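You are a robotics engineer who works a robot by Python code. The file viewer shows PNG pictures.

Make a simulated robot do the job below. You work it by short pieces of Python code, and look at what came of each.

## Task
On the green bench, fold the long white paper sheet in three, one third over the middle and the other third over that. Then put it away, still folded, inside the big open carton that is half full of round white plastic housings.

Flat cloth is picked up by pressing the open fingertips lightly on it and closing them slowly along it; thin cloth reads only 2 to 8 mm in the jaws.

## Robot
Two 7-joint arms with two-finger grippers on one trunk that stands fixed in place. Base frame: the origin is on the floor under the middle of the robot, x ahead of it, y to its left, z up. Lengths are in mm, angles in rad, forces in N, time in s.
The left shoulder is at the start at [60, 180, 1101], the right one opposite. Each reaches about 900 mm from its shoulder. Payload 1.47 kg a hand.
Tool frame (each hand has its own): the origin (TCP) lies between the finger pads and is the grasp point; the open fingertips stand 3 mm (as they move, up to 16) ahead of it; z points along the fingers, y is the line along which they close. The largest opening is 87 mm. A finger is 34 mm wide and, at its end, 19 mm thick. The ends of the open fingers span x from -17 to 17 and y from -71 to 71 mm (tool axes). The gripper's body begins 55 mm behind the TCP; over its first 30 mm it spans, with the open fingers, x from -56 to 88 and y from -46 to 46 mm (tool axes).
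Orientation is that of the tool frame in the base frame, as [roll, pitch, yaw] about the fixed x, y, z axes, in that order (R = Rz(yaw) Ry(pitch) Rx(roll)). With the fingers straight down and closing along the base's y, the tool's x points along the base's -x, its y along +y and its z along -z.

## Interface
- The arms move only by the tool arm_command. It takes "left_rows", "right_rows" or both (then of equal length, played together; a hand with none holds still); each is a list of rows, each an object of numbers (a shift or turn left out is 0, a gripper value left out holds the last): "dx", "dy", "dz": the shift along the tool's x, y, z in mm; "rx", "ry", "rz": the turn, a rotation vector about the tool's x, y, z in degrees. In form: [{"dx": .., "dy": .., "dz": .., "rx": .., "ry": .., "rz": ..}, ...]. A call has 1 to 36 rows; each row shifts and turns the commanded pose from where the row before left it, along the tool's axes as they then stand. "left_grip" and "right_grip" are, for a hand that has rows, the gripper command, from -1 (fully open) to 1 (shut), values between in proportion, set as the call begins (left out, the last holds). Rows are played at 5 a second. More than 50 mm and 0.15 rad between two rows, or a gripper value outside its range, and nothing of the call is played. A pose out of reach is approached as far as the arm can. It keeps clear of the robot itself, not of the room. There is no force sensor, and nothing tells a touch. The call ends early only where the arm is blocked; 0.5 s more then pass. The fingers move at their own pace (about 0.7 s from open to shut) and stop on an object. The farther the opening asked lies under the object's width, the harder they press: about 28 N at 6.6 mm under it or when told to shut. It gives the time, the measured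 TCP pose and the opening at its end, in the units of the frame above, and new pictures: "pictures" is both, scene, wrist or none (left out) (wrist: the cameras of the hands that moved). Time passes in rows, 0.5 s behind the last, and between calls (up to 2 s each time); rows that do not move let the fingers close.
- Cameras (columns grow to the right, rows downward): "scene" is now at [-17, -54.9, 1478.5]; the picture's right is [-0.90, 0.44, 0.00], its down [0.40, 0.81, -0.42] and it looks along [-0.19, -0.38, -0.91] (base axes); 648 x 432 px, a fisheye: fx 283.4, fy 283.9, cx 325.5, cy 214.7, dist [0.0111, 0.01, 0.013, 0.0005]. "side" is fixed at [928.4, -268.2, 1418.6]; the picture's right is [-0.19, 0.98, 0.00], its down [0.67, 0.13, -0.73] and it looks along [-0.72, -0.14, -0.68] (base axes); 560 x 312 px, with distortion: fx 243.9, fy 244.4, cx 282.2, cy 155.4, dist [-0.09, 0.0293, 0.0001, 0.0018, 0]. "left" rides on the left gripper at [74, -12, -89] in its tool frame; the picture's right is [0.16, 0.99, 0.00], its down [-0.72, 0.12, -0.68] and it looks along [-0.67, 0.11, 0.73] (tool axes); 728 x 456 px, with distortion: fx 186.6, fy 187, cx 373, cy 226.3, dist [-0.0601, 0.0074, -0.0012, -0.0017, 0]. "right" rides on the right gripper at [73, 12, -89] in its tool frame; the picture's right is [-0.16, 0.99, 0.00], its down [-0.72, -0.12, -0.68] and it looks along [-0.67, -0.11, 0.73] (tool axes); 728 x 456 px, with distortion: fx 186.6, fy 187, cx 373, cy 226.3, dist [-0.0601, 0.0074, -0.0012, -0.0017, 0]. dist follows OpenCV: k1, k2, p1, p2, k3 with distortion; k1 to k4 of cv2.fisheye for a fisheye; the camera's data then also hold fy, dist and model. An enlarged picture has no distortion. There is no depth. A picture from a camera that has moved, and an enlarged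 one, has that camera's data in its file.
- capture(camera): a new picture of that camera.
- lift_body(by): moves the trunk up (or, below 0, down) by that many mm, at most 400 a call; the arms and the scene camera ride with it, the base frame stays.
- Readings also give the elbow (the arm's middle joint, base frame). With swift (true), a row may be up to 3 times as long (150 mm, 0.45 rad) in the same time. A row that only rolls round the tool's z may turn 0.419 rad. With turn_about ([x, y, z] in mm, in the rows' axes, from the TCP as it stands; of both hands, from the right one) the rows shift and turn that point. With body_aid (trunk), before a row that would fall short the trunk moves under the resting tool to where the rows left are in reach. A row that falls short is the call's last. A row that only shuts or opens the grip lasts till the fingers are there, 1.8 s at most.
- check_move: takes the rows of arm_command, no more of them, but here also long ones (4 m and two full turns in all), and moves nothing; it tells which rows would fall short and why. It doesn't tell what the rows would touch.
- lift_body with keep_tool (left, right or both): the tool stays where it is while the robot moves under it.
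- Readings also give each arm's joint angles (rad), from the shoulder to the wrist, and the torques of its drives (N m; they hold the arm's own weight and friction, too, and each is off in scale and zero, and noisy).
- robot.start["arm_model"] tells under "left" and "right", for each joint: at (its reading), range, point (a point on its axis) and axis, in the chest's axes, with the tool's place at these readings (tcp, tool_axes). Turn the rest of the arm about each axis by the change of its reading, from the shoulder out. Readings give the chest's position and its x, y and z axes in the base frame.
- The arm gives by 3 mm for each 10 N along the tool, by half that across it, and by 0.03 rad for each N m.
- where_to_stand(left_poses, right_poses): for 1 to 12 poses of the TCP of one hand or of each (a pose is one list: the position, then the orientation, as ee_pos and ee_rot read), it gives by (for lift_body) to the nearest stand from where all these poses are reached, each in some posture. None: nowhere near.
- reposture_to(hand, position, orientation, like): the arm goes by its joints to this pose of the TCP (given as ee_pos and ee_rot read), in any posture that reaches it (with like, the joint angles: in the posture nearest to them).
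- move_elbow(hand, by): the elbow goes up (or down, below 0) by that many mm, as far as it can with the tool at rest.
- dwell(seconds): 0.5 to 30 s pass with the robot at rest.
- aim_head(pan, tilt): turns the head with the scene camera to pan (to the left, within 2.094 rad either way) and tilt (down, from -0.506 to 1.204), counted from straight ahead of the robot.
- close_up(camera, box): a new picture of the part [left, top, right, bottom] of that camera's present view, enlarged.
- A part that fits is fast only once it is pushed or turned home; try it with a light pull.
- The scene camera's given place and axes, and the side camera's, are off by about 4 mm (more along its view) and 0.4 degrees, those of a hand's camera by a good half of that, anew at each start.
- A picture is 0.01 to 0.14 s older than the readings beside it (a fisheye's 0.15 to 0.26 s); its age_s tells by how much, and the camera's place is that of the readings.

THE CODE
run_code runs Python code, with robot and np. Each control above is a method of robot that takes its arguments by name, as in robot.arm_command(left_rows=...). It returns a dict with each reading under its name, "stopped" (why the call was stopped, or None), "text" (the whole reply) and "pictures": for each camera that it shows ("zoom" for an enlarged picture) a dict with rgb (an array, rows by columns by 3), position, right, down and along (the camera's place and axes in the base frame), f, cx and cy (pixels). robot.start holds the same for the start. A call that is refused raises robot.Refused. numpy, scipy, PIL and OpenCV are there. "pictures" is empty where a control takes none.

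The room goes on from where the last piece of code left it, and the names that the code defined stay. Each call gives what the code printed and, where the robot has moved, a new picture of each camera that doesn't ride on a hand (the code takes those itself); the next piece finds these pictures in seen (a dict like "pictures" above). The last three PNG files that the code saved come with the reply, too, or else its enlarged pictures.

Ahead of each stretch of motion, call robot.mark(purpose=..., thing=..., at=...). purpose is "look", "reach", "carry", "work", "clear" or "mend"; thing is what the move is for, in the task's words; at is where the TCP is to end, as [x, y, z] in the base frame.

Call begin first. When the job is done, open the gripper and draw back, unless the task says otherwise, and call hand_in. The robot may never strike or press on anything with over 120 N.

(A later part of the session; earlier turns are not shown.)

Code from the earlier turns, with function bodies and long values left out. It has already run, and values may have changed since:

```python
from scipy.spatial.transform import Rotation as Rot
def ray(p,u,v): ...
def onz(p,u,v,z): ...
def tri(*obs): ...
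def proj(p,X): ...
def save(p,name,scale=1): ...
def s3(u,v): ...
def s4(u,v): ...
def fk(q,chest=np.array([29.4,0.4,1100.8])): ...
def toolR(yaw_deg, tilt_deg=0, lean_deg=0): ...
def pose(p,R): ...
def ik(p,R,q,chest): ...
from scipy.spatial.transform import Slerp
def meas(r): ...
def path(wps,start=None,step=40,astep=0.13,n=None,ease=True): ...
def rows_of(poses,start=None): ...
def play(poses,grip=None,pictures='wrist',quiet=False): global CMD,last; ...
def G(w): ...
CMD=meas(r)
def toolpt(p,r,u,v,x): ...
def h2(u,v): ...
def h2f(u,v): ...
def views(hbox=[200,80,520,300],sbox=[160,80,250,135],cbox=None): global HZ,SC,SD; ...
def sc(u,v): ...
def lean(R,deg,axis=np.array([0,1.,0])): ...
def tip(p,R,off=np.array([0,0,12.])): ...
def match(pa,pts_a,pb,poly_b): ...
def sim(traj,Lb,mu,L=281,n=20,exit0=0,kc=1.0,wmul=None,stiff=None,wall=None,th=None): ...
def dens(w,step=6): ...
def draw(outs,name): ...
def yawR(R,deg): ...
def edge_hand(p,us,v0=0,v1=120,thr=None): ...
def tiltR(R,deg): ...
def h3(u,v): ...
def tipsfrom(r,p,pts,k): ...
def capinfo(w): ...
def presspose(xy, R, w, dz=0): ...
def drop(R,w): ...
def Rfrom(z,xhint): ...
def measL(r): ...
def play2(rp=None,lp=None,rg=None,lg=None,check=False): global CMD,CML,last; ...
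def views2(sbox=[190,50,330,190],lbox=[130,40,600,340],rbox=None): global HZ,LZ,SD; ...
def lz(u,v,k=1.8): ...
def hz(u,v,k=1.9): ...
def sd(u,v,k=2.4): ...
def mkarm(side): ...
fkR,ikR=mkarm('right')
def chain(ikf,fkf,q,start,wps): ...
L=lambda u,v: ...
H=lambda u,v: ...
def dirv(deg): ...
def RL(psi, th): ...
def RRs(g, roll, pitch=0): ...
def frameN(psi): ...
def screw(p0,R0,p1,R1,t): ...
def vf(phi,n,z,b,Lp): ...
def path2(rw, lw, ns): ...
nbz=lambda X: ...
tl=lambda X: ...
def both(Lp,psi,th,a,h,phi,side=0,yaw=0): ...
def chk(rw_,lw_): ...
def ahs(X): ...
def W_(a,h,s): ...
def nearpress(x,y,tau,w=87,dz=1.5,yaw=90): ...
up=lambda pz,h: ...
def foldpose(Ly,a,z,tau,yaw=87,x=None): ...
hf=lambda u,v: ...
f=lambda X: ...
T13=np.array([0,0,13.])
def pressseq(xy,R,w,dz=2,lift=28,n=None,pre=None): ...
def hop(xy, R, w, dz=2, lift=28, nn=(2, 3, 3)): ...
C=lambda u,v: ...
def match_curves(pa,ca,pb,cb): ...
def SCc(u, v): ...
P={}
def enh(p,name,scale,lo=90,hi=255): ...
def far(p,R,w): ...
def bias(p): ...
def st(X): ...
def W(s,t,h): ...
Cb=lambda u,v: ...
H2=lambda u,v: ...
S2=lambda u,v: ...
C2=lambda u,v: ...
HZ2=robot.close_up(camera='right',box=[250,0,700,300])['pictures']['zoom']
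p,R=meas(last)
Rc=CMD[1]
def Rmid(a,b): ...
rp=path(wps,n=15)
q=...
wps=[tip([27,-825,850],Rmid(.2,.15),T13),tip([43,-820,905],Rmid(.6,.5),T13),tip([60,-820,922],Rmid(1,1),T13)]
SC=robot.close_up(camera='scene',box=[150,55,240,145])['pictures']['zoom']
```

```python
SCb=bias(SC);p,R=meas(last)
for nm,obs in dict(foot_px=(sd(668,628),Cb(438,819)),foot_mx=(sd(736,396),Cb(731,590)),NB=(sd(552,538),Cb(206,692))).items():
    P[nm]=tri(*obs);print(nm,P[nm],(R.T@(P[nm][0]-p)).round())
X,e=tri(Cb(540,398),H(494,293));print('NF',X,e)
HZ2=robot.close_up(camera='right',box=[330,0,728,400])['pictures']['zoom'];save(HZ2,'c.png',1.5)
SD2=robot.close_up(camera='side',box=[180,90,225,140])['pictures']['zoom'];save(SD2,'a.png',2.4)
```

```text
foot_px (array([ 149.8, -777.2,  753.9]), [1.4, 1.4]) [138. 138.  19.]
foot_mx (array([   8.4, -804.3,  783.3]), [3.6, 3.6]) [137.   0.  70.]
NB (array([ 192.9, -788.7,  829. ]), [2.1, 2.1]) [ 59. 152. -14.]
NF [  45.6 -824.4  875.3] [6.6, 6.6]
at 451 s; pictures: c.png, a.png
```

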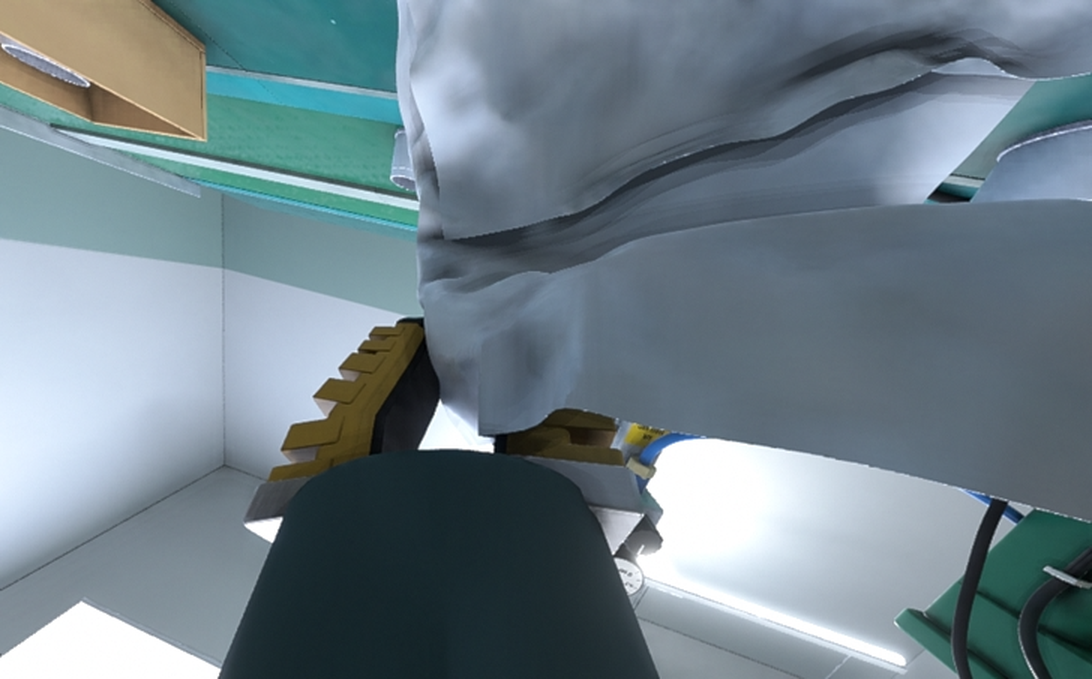

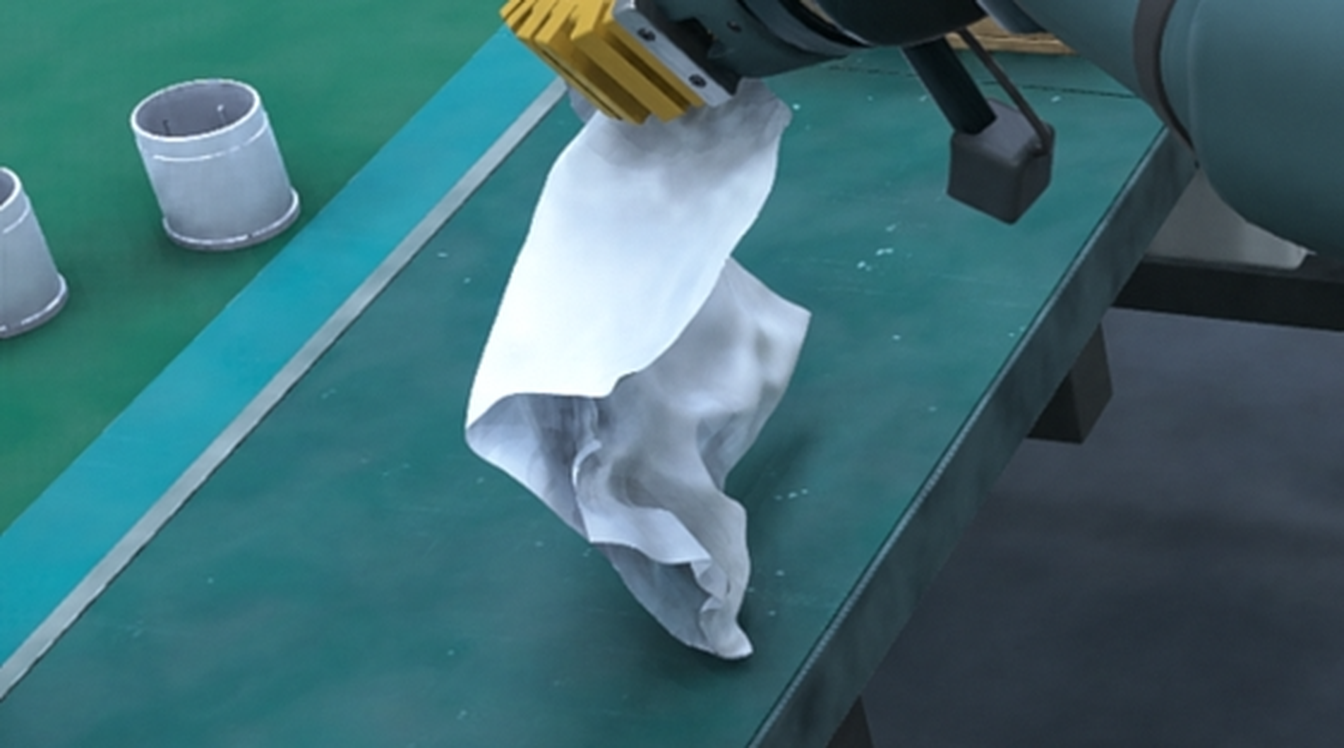

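```python
zf=np.array([-0.2,-0.84,-0.50]);zf/=np.linalg.norm(zf)
xf=np.cross(zf,[0,0,1.]);xf=xf/np.linalg.norm(xf)*np.sign(xf[0])
Rfin=np.stack([xf,np.cross(zf,xf),zf],1);print(Rfin.round(2))
Ra=CMD[1];SL=Slerp([0,1],Rot.from_matrix([Ra,Rfin]));print(np.degrees(Rot.from_matrix(Ra.T@Rfin).as_rotvec()))
Rk=lambda u:SL(u).as_matrix()
wps=[tip([46,-814,900],Rk(.15),T13),tip([32,-812,868],Rk(.5),T13)]
robot.mark(purpose='work',thing='paper sheet, second fold',at=[float(v) for v in wps[-1][0]])
rp=path(wps,n=9)
if play2(rp,check=True):
    r=play2(rp)
    views2([170,85,240,145],[200,0,480,200],[150,0,650,330])
    SC=robot.close_up(camera='scene',box=[155,60,240,145])['pictures']['zoom'];save(SC,'b.png',1.5)
```

```text
[[ 0.97 -0.12 -0.2 ]
 [-0.23 -0.49 -0.84]
 [-0.    0.87 -0.5 ]]
[ -0.47484679   8.20287651 110.65761155]
every row is in reach
right t 453.4 [  35.4 -802.8  873.6] err [-0.  -1.7 -0.6] [0.2 0.  0.2] w 0.0 q [0.555, 1.035, -1.513, 1.916, 2.697, 0.553, -1.058] elbow [307.2, -429.0, 1106.9]
left t 453.4 [501.  -83.1 864.9] err [ 1.  -3.1 -5.1] [-0.3 -0.2  0.2] w 86.7 q [0.387, 0.93, 0.672, 2.114, -1.283, -0.243, 1.496] elbow [356.3, 335.2, 1150.8]
at 456 s; pictures: scene, side, a.png, c.png, b.png
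```

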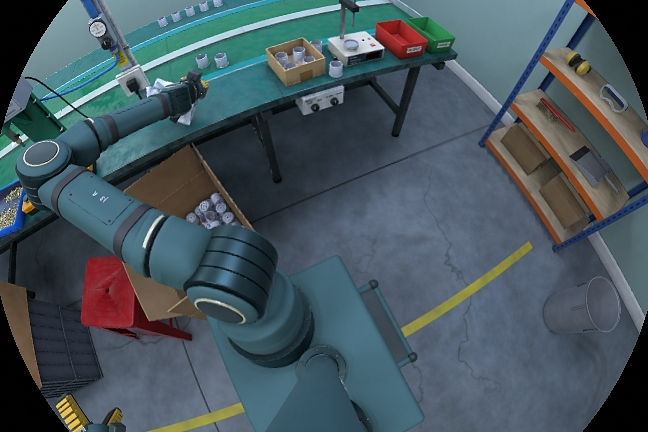

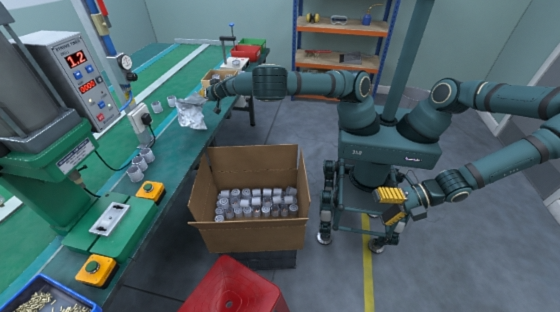

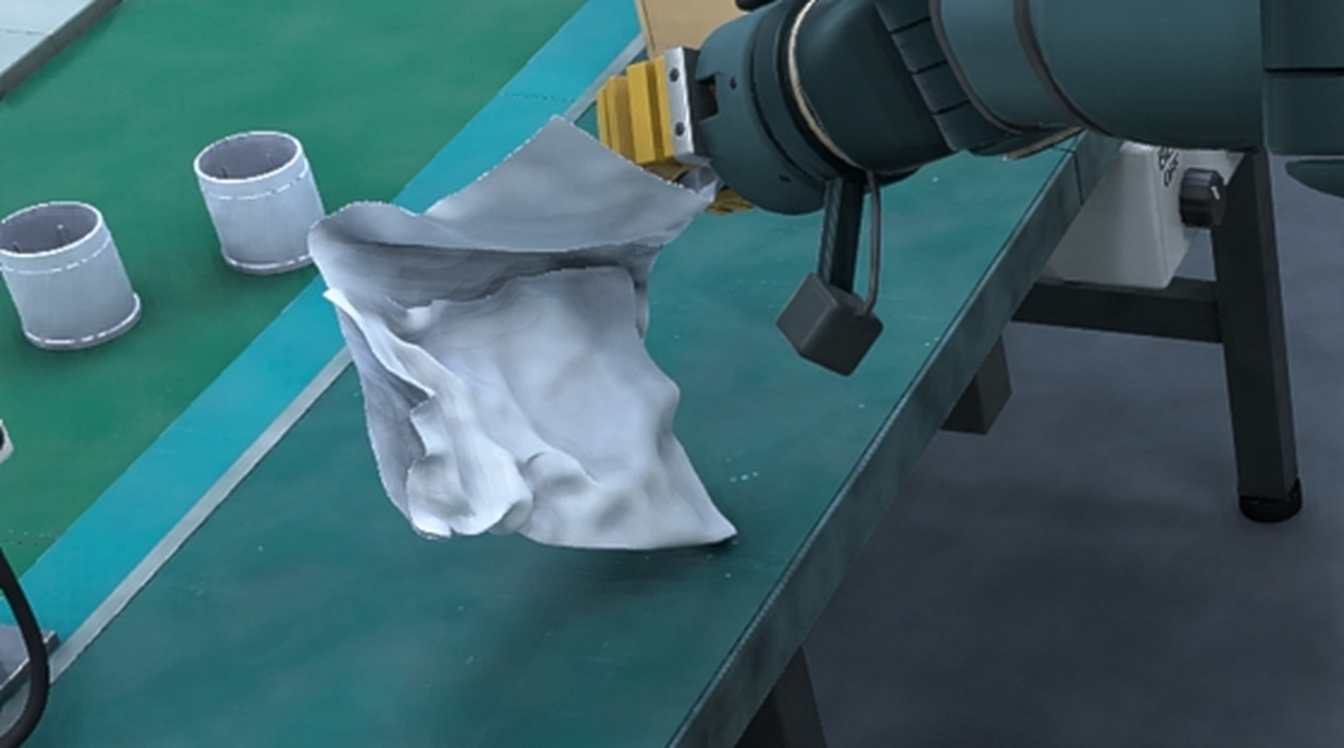

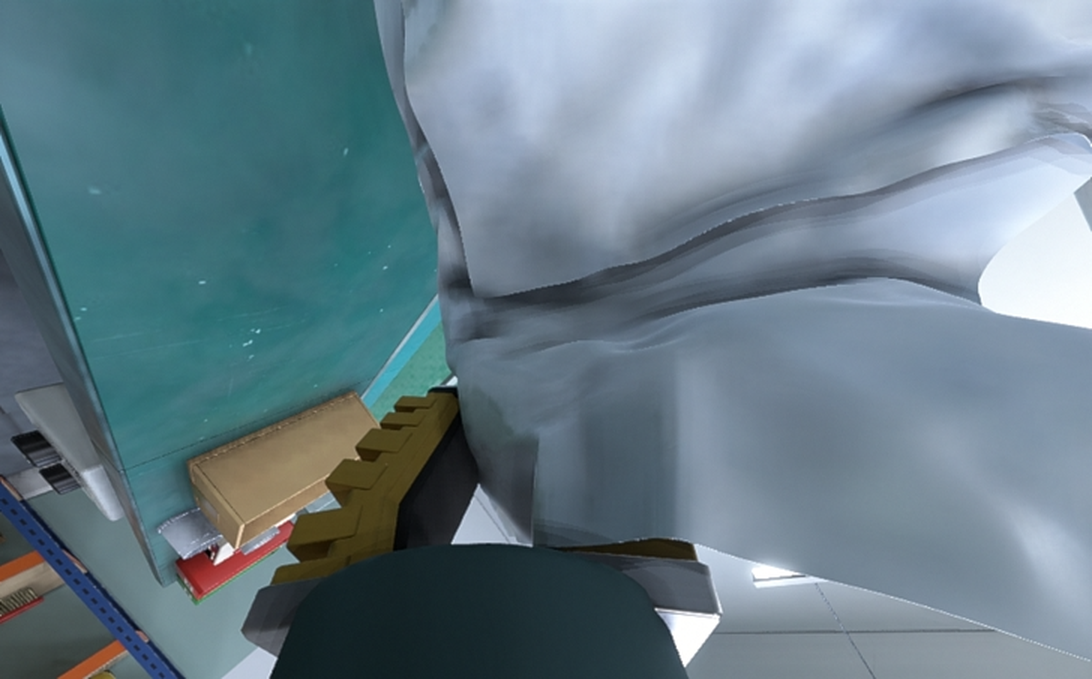

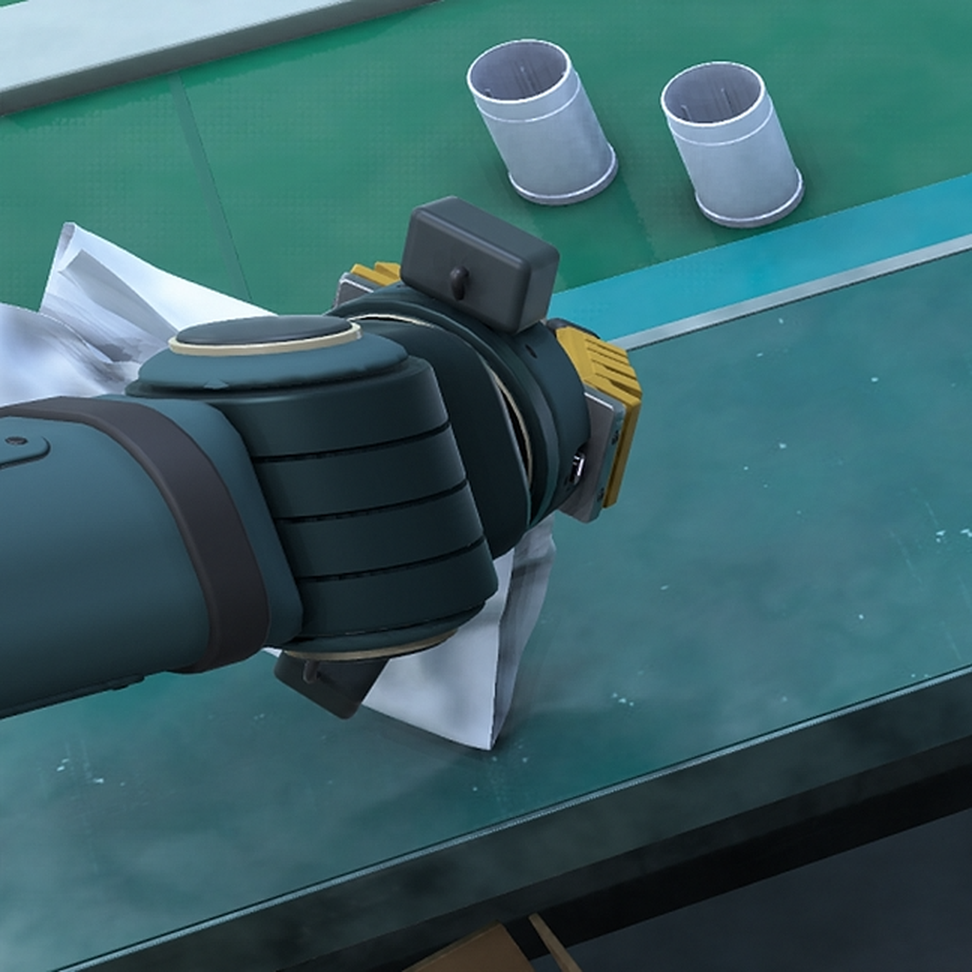

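```python
def Rp(u,pitch):
    R=Rk(u);p0=np.degrees(np.arcsin(-R[2,2]));h=np.cross(R[:,2],[0,0,1.]);h/=np.linalg.norm(h)
    return Rot.from_rotvec(h*np.radians(p0-pitch)).as_matrix()@R
for u,pi in((.2,25),(.2,12),(.2,5)): print(Rp(u,pi).round(2))
def camlow(p,R):
    c=[p+R@np.array([x,y,z]) for x,z in((85,-80),(62,-86),(102,-98),(80,-118)) for y in(-4,28)]
    return np.array(c)
wps=[tip([50,-797,884],Rp(.32,26),T13),tip([62,-790,884],Rp(.18,23),T13),tip([64,-800,858],Rp(.18,12),T13)]
rp=path(wps,n=9)
for p_,R_ in rp: c=camlow(p_,R_);print(c[:,1].min().round(),c[:,2].min().round(),end=' | ')
robot.mark(purpose='mend',thing='paper sheet, second fold',at=[float(v) for v in wps[-1][0]])
if play2(rp,check=True):
    r=play2(rp)
    views2([170,85,240,145],[200,0,480,200],[150,0,650,330])
    SC=robot.close_up(camera='scene',box=[155,60,240,145])['pictures']['zoom'];save(SC,'b.png',1.5)
```

```text
[[ 0.12  0.95 -0.29]
 [ 0.41 -0.31 -0.86]
 [-0.91 -0.02 -0.42]]
[[ 0.05  0.95 -0.31]
 [ 0.2  -0.31 -0.93]
 [-0.98 -0.02 -0.21]]
[[ 0.01  0.95 -0.31]
 [ 0.09 -0.31 -0.95]
 [-1.   -0.02 -0.09]]
-725.0 844.0 | -717.0 845.0 | -709.0 844.0 | -702.0 842.0 | -696.0 838.0 | -690.0 835.0 | -689.0 825.0 | -697.0 797.0 | -704.0 780.0 | every row is in reach
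right t 458.2 [  65.9 -789.7  859.9] err [-2.1 -1.8 -0.8] [0.4 0.  0.4] w 0.0 q [0.555, 1.812, -1.92, 1.979, 2.854, 0.637, -0.977] elbow [347.0, -360.4, 852.7]
left t 458.2 [500.8 -83.2 865.1] err [ 0.8 -3.2 -4.9] [-0.3 -0.2  0.2] w 86.7 q [0.387, 0.929, 0.672, 2.114, -1.283, -0.243, 1.497] elbow [356.3, 335.2, 1150.8]
at 461 s; pictures: scene, side, a.png, c.png, b.png
```

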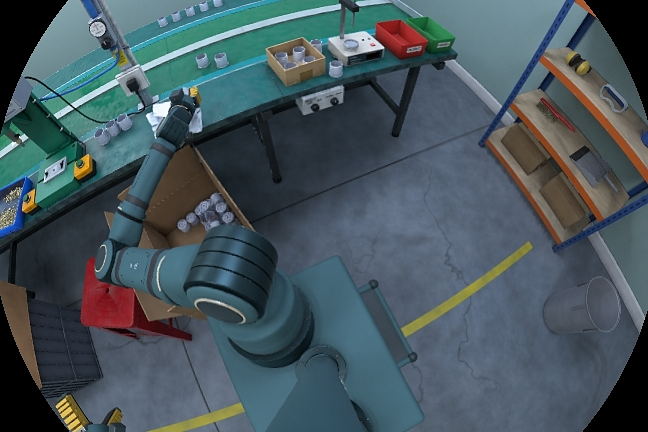

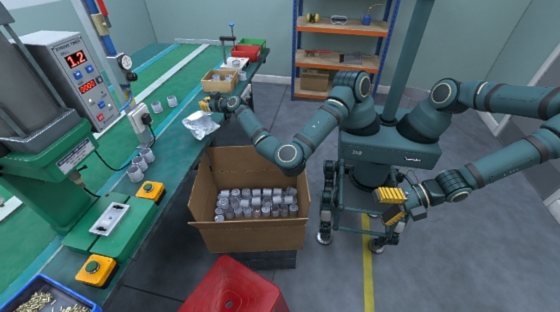

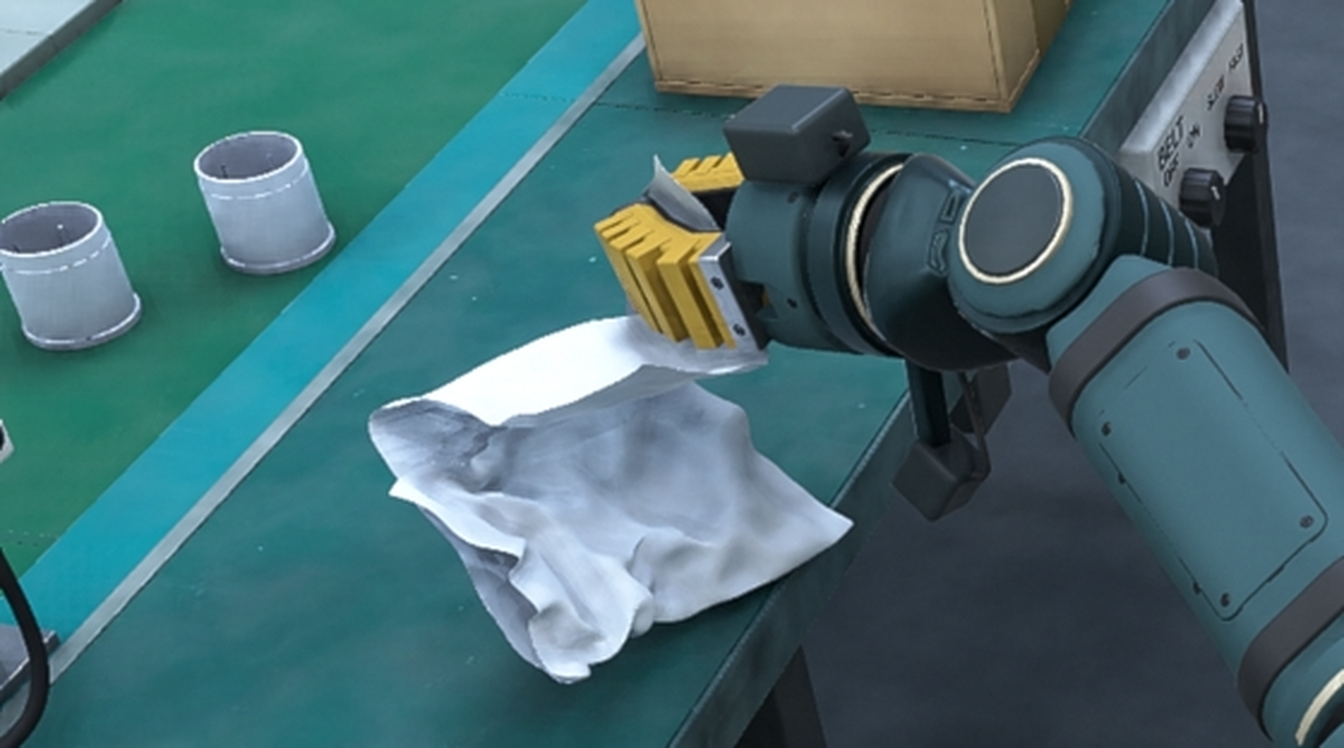

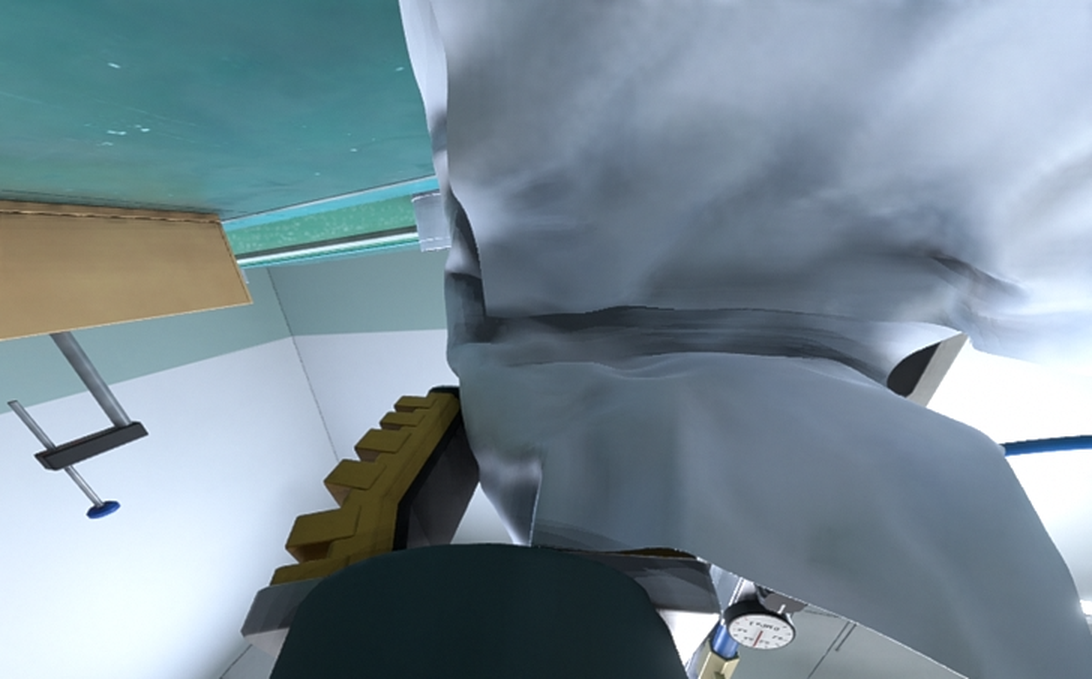

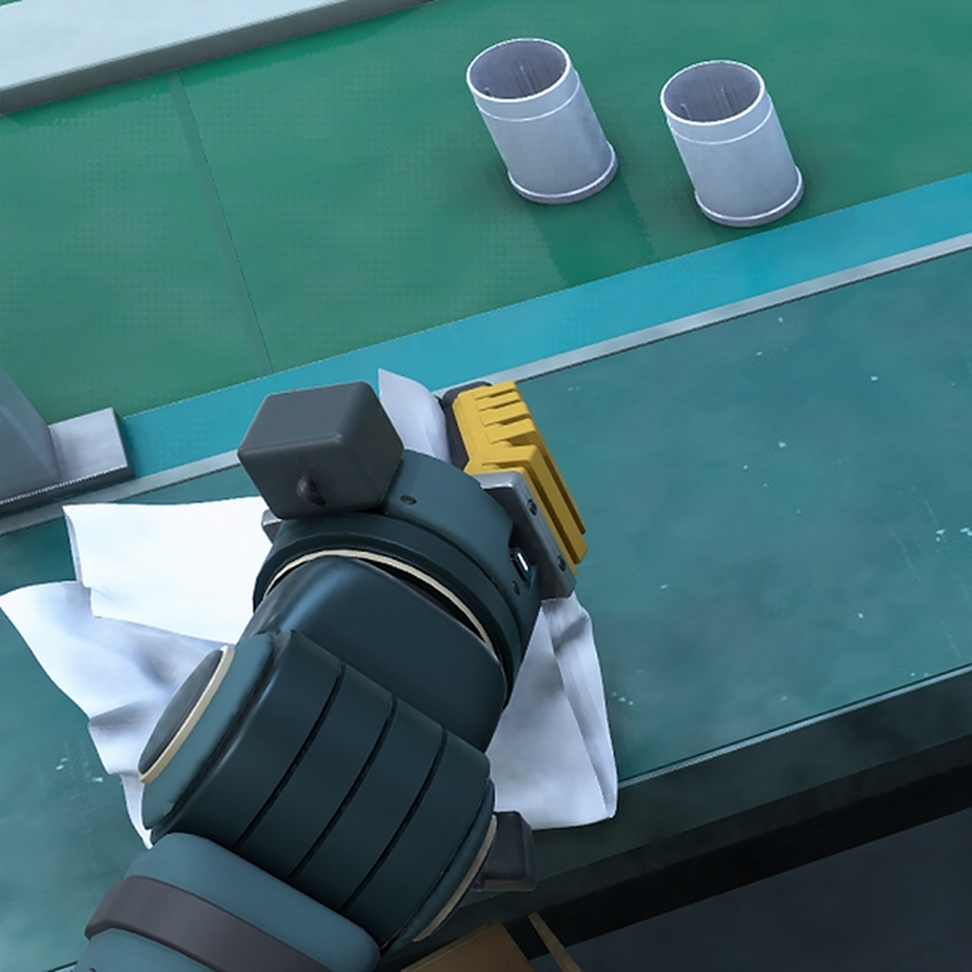

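```python
SCb=bias(SC);p,R=meas(last)
for nm,obs in dict(foot_px=(sd(572,682),Cb(150,847)),foot_mx=(sd(852,523),Cb(615,817)),NB=(sd(390,492),Cb(0,597)),kink=(sd(368,420),Cb(65,507)),c=(sd(495,425),Cb(92,615))).items():
    P[nm]=tri(*obs);print(nm,P[nm],(R.T@(P[nm][0]-p)).round())
HZ2=robot.close_up(camera='right',box=[400,60,728,456])['pictures']['zoom'];save(HZ2,'c.png',1.5)
SD2=robot.close_up(camera='side',box=[178,104,222,136])['pictures']['zoom'];save(SD2,'a.png',2.4)
HZ3=robot.close_up(camera='right',box=[280,0,480,200])['pictures']['zoom'];enh(HZ3,'b.png',1.5,40,200)
```

```text
foot_px (array([ 225.2, -769.5,  779. ]), [2.9, 2.9]) [ 85. 150. -50.]
foot_mx (array([  78.4, -735.9,  750.1]), [1.7, 1.7]) [119.   2. -30.]
NB (array([ 222.6, -816.7,  849.8]), [2.9, 2.9]) [  6. 158. -20.]
kink (array([ 193.3, -838.8,  856.6]), [2.0, 2.0]) [ -6. 136.   8.]
c (array([ 193.8, -789.4,  857.3]), [6.1, 6.1]) [  4. 122. -38.]
at 464 s; pictures: c.png, a.png, b.png
```

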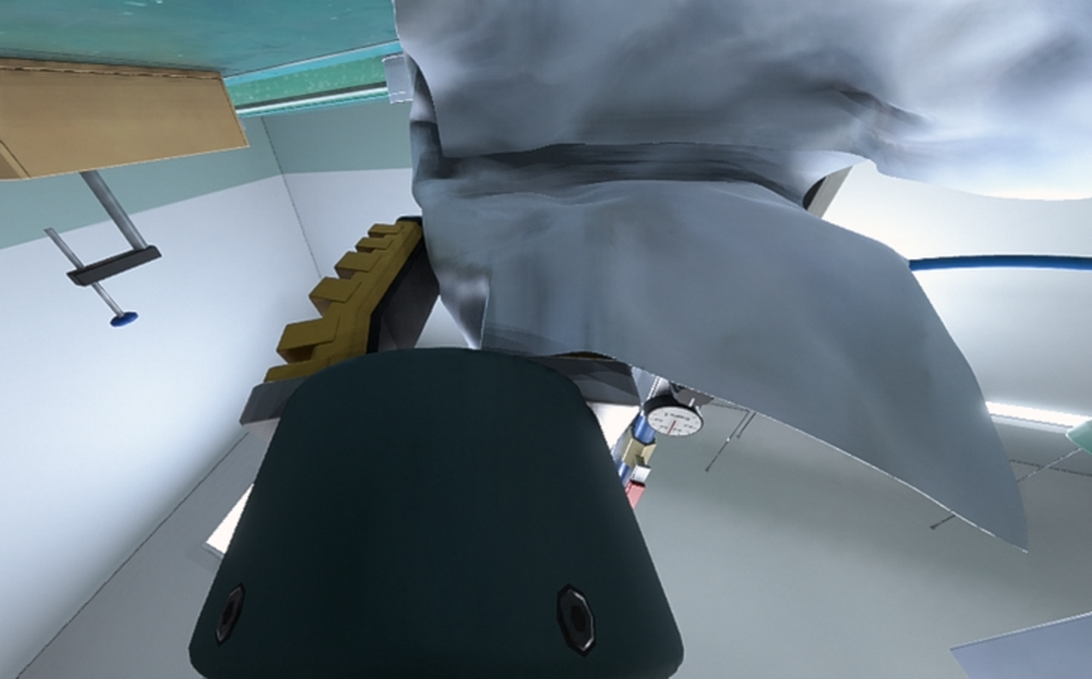

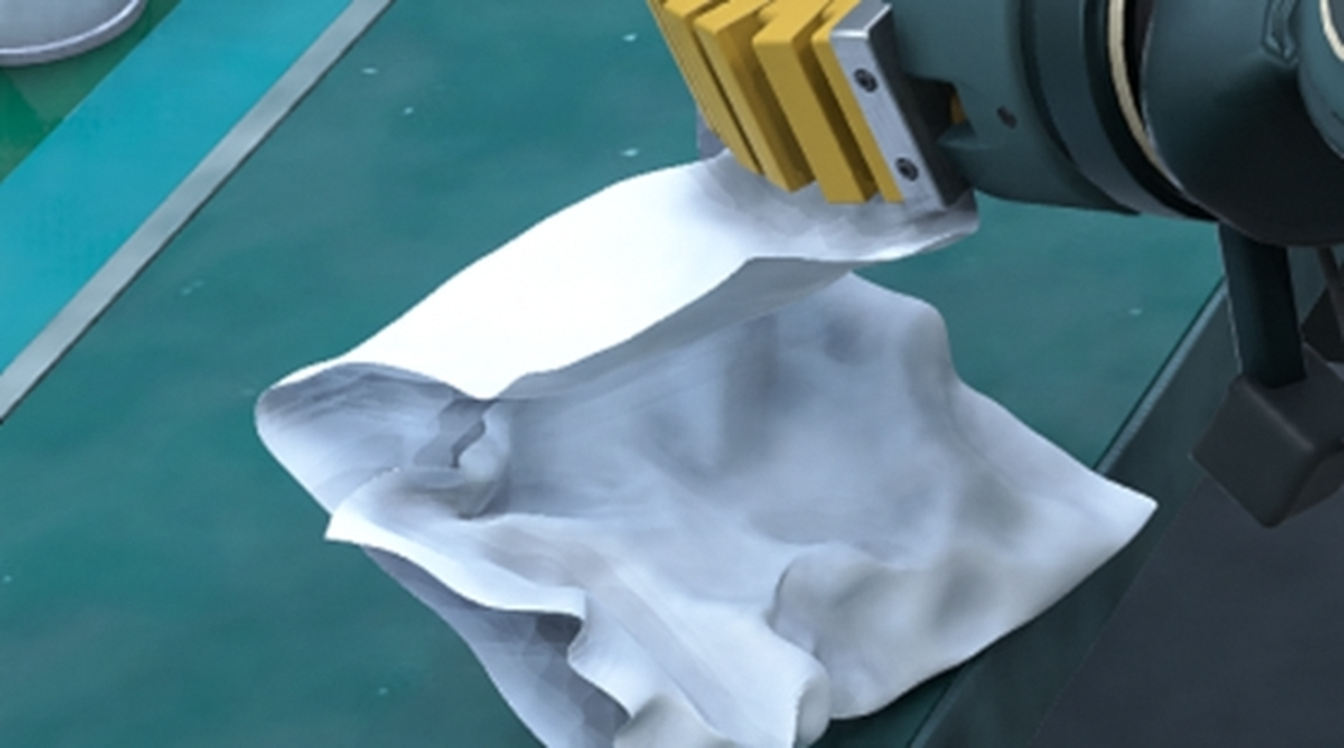

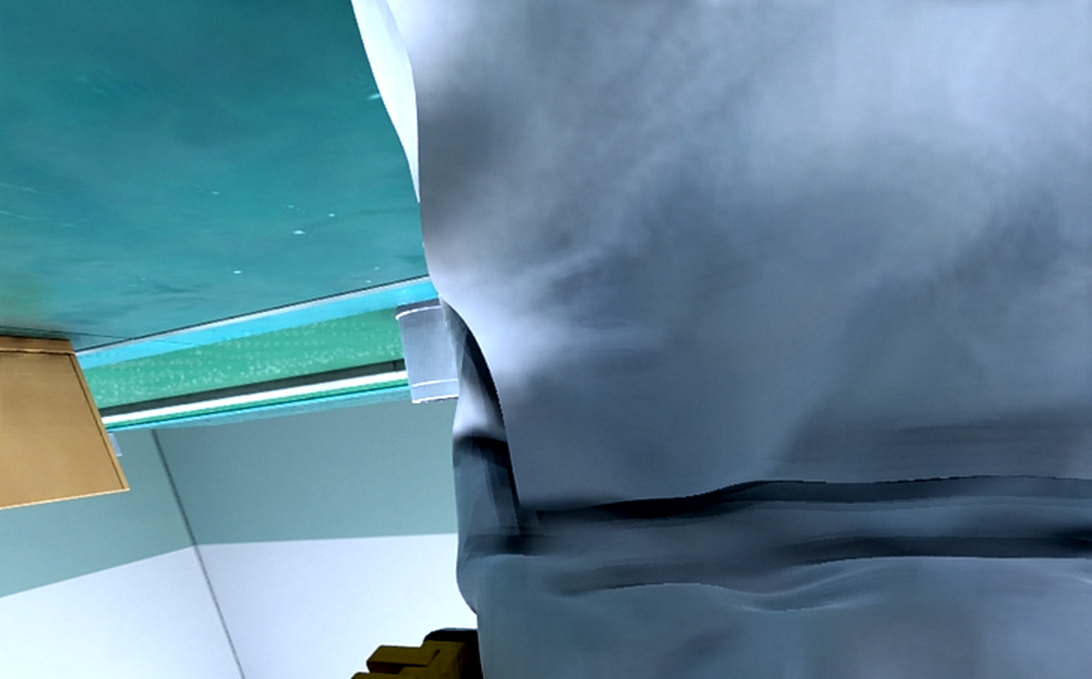

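```python
wps=[tip([62,-820,830],Rp(.16,11),T13),tip([60,-836,803],Rp(.14,11),T13)]
rp=path(wps,n=7)
for p_,R_ in rp: c=camlow(p_,R_);print(c[:,1].min().round(),c[:,2].min().round(),'body',(p_+R_@[42,0,-55]).round(),end=' | ')
q=np.array(last['right_joint angles'])
for P_,R_ in rp[::2]:
    q,e=ikR(P_,R_,q);print(q.round(2),round(e,1),fkR(q)[2][3].round())
robot.mark(purpose='work',thing='paper sheet, second fold',at=[float(v) for v in wps[-1][0]])
if play2(rp,check=True):
    r=play2(rp)
    views2([170,95,240,150],[200,0,480,200],[200,0,728,400])
    SC=robot.close_up(camera='scene',box=[150,70,230,150])['pictures']['zoom'];save(SC,'b.png',1.5)
```

```text
-707.0 775.0 body [  85. -731.  827.] | -714.0 765.0 body [  84. -738.  817.] | -720.0 755.0 body [  83. -744.  808.] | -726.0 746.0 body [  81. -750.  799.] | -731.0 736.0 body [  80. -755.  789.] | -736.0 726.0 body [  79. -761.  780.] | -739.0 721.0 body [  78. -763.  775.] | [ 0.57  1.86 -1.94  1.97  2.84  0.62 -0.92] 0.0 [ 338. -354.  840.]
[ 0.62  1.93 -1.98  1.91  2.84  0.59 -0.85] 0.0 [ 321. -356.  815.]
[ 0.67  1.98 -2.01  1.84  2.84  0.55 -0.81] 0.0 [ 307. -358.  798.]
[ 0.7   2.   -2.02  1.79  2.84  0.52 -0.79] 0.0 [ 297. -359.  788.]
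every row is in reach
right t 466.2 [  61.  -824.2  806.9] err [-3.  -0.3  1.4] [0.1 0.1 0.3] w 0.0 q [0.693, 1.984, -1.998, 1.796, 2.876, 0.525, -0.846] elbow [301.3, -362.7, 794.7]
left t 466.2 [501.  -83.2 864.7] err [ 1.  -3.2 -5.3] [-0.3 -0.2  0.2] w 86.7 q [0.386, 0.932, 0.667, 2.114, -1.279, -0.246, 1.491] elbow [353.8, 335.1, 1152.2]
at 469 s; pictures: scene, side, a.png, c.png, b.png
```

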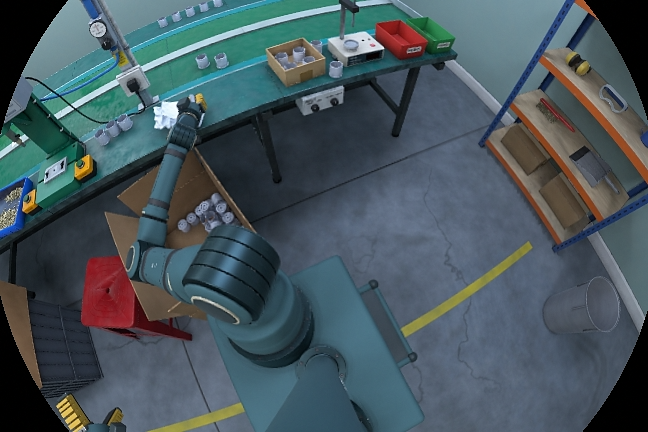

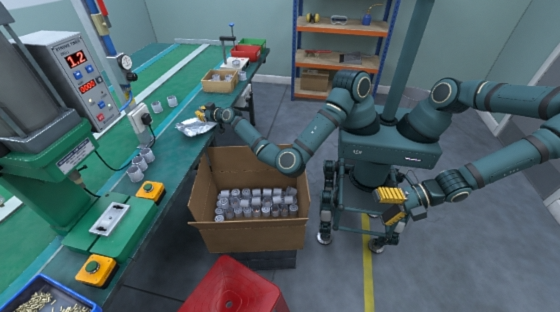

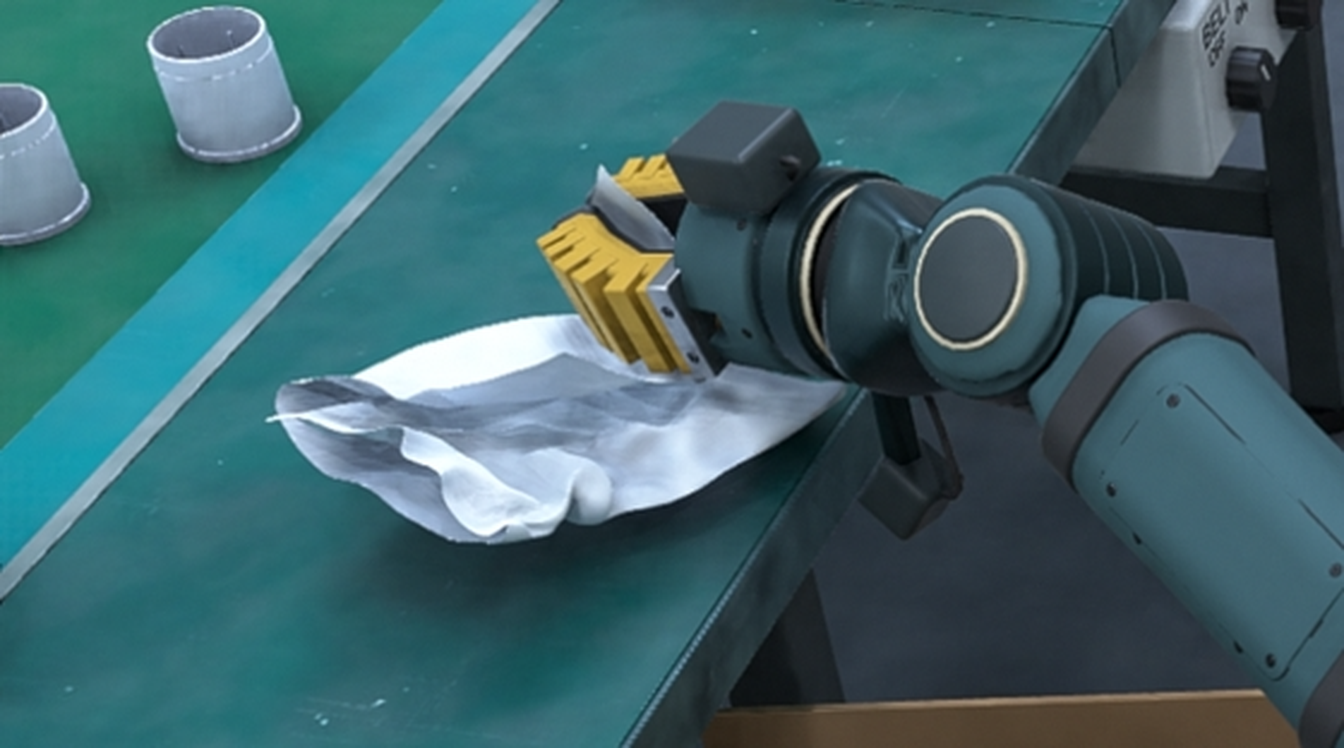

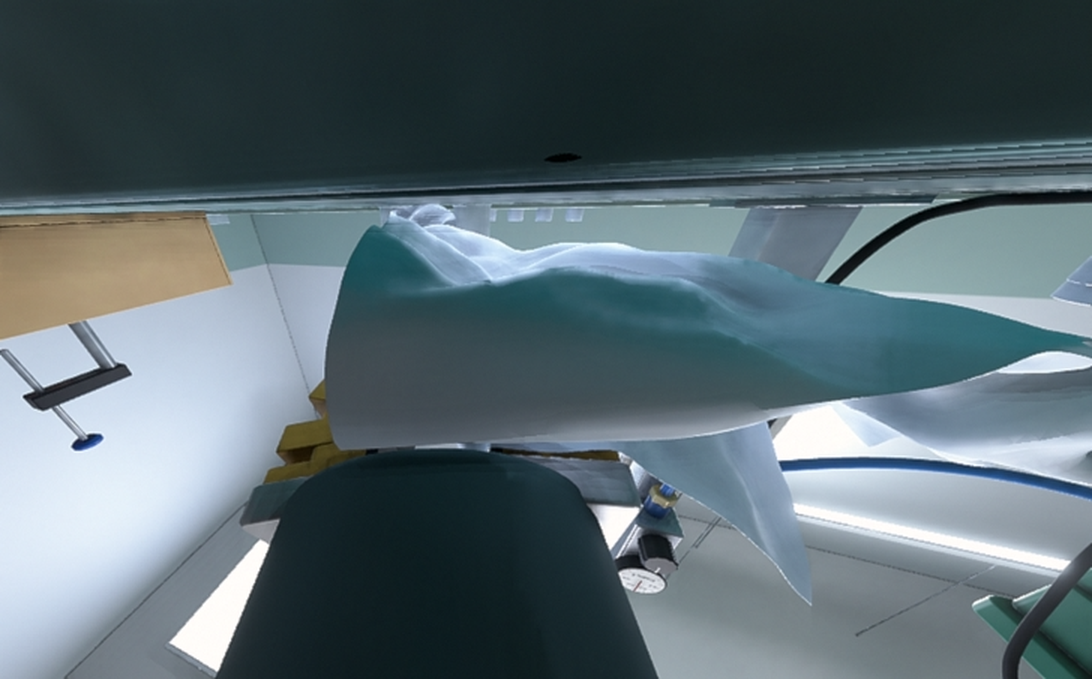

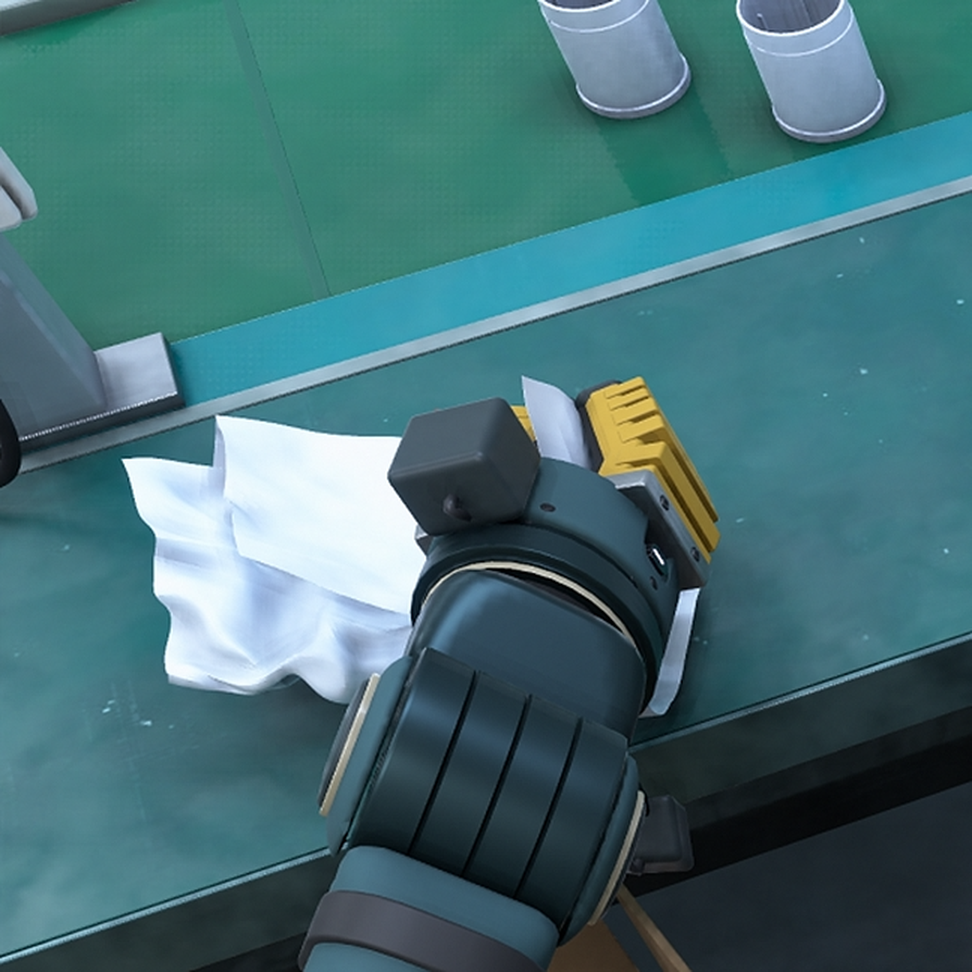

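```python
SCb=bias(SC);p,R=meas(last)
for nm,obs in dict(foot_px=(sd(490,540),Cb(168,683)),foot_mx=(sd(848,385),Cb(660,713)),foot_mx2=(H(335,447),Cb(660,713)),NB=(sd(266,420),Cb(121,459)),kink=(sd(277,395),Cb(217,416)),A2=(sd(566,352),Cb(238,553),H(811,604)),A1=(sd(601,166),Cb(523,376))).items():
    P[nm]=tri(*obs);print(nm,P[nm],(R.T@(P[nm][0]-p)).round())
for X,e in match_curves(Cb,[(260,422),(320,433),(400,437)],sd,[(277,395),(310,377),(355,373),(400,352),(450,332),(520,318),(580,315)]): print('crease',X,e)
HZ2=robot.close_up(camera='right',box=[290,70,430,170])['pictures']['zoom'];save(HZ2,'c.png',1.5)
SD2=robot.close_up(camera='side',box=[176,105,222,138])['pictures']['zoom'];save(SD2,'a.png',2.4)
SC2=robot.close_up(camera='scene',box=[185,95,220,135])['pictures']['zoom'];save(SC2,'b.png',1.5)
```

```text
foot_px (array([ 217.8, -793.6,  799.8]), [0.1, 0.1]) [  3. 141. -75.]
foot_mx (array([  78.3, -739.1,  770.7]), [1.7, 1.7]) [ 53.  -3. -78.]
foot_mx2 (array([  78.5, -743.1,  769.6]), [0.2, 0.2]) [ 53.  -1. -74.]
NB (array([ 204.1, -868.7,  826. ]), [0.5, 0.5]) [-38. 146.  -6.]
kink (array([ 174.8, -886.8,  815.3]), [3.2, 3.2]) [-30. 125.  22.]
A2 (array([ 170.6, -784.5,  839.4]), [3.4, 3.0, 2.4]) [-30.  89. -77.]
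A1 (array([  70.2, -816.6,  845.2]), [3.0, 3.0]) [-36.   2. -17.]
crease [ 165. -894.  806.] [1.6, 1.6]
crease [ 148.6 -889.1  801.1] [0.0, 0.0]
crease [ 127.1 -895.5  786.5] [0.0, 0.0]
at 472 s; pictures: c.png, a.png, b.png
```

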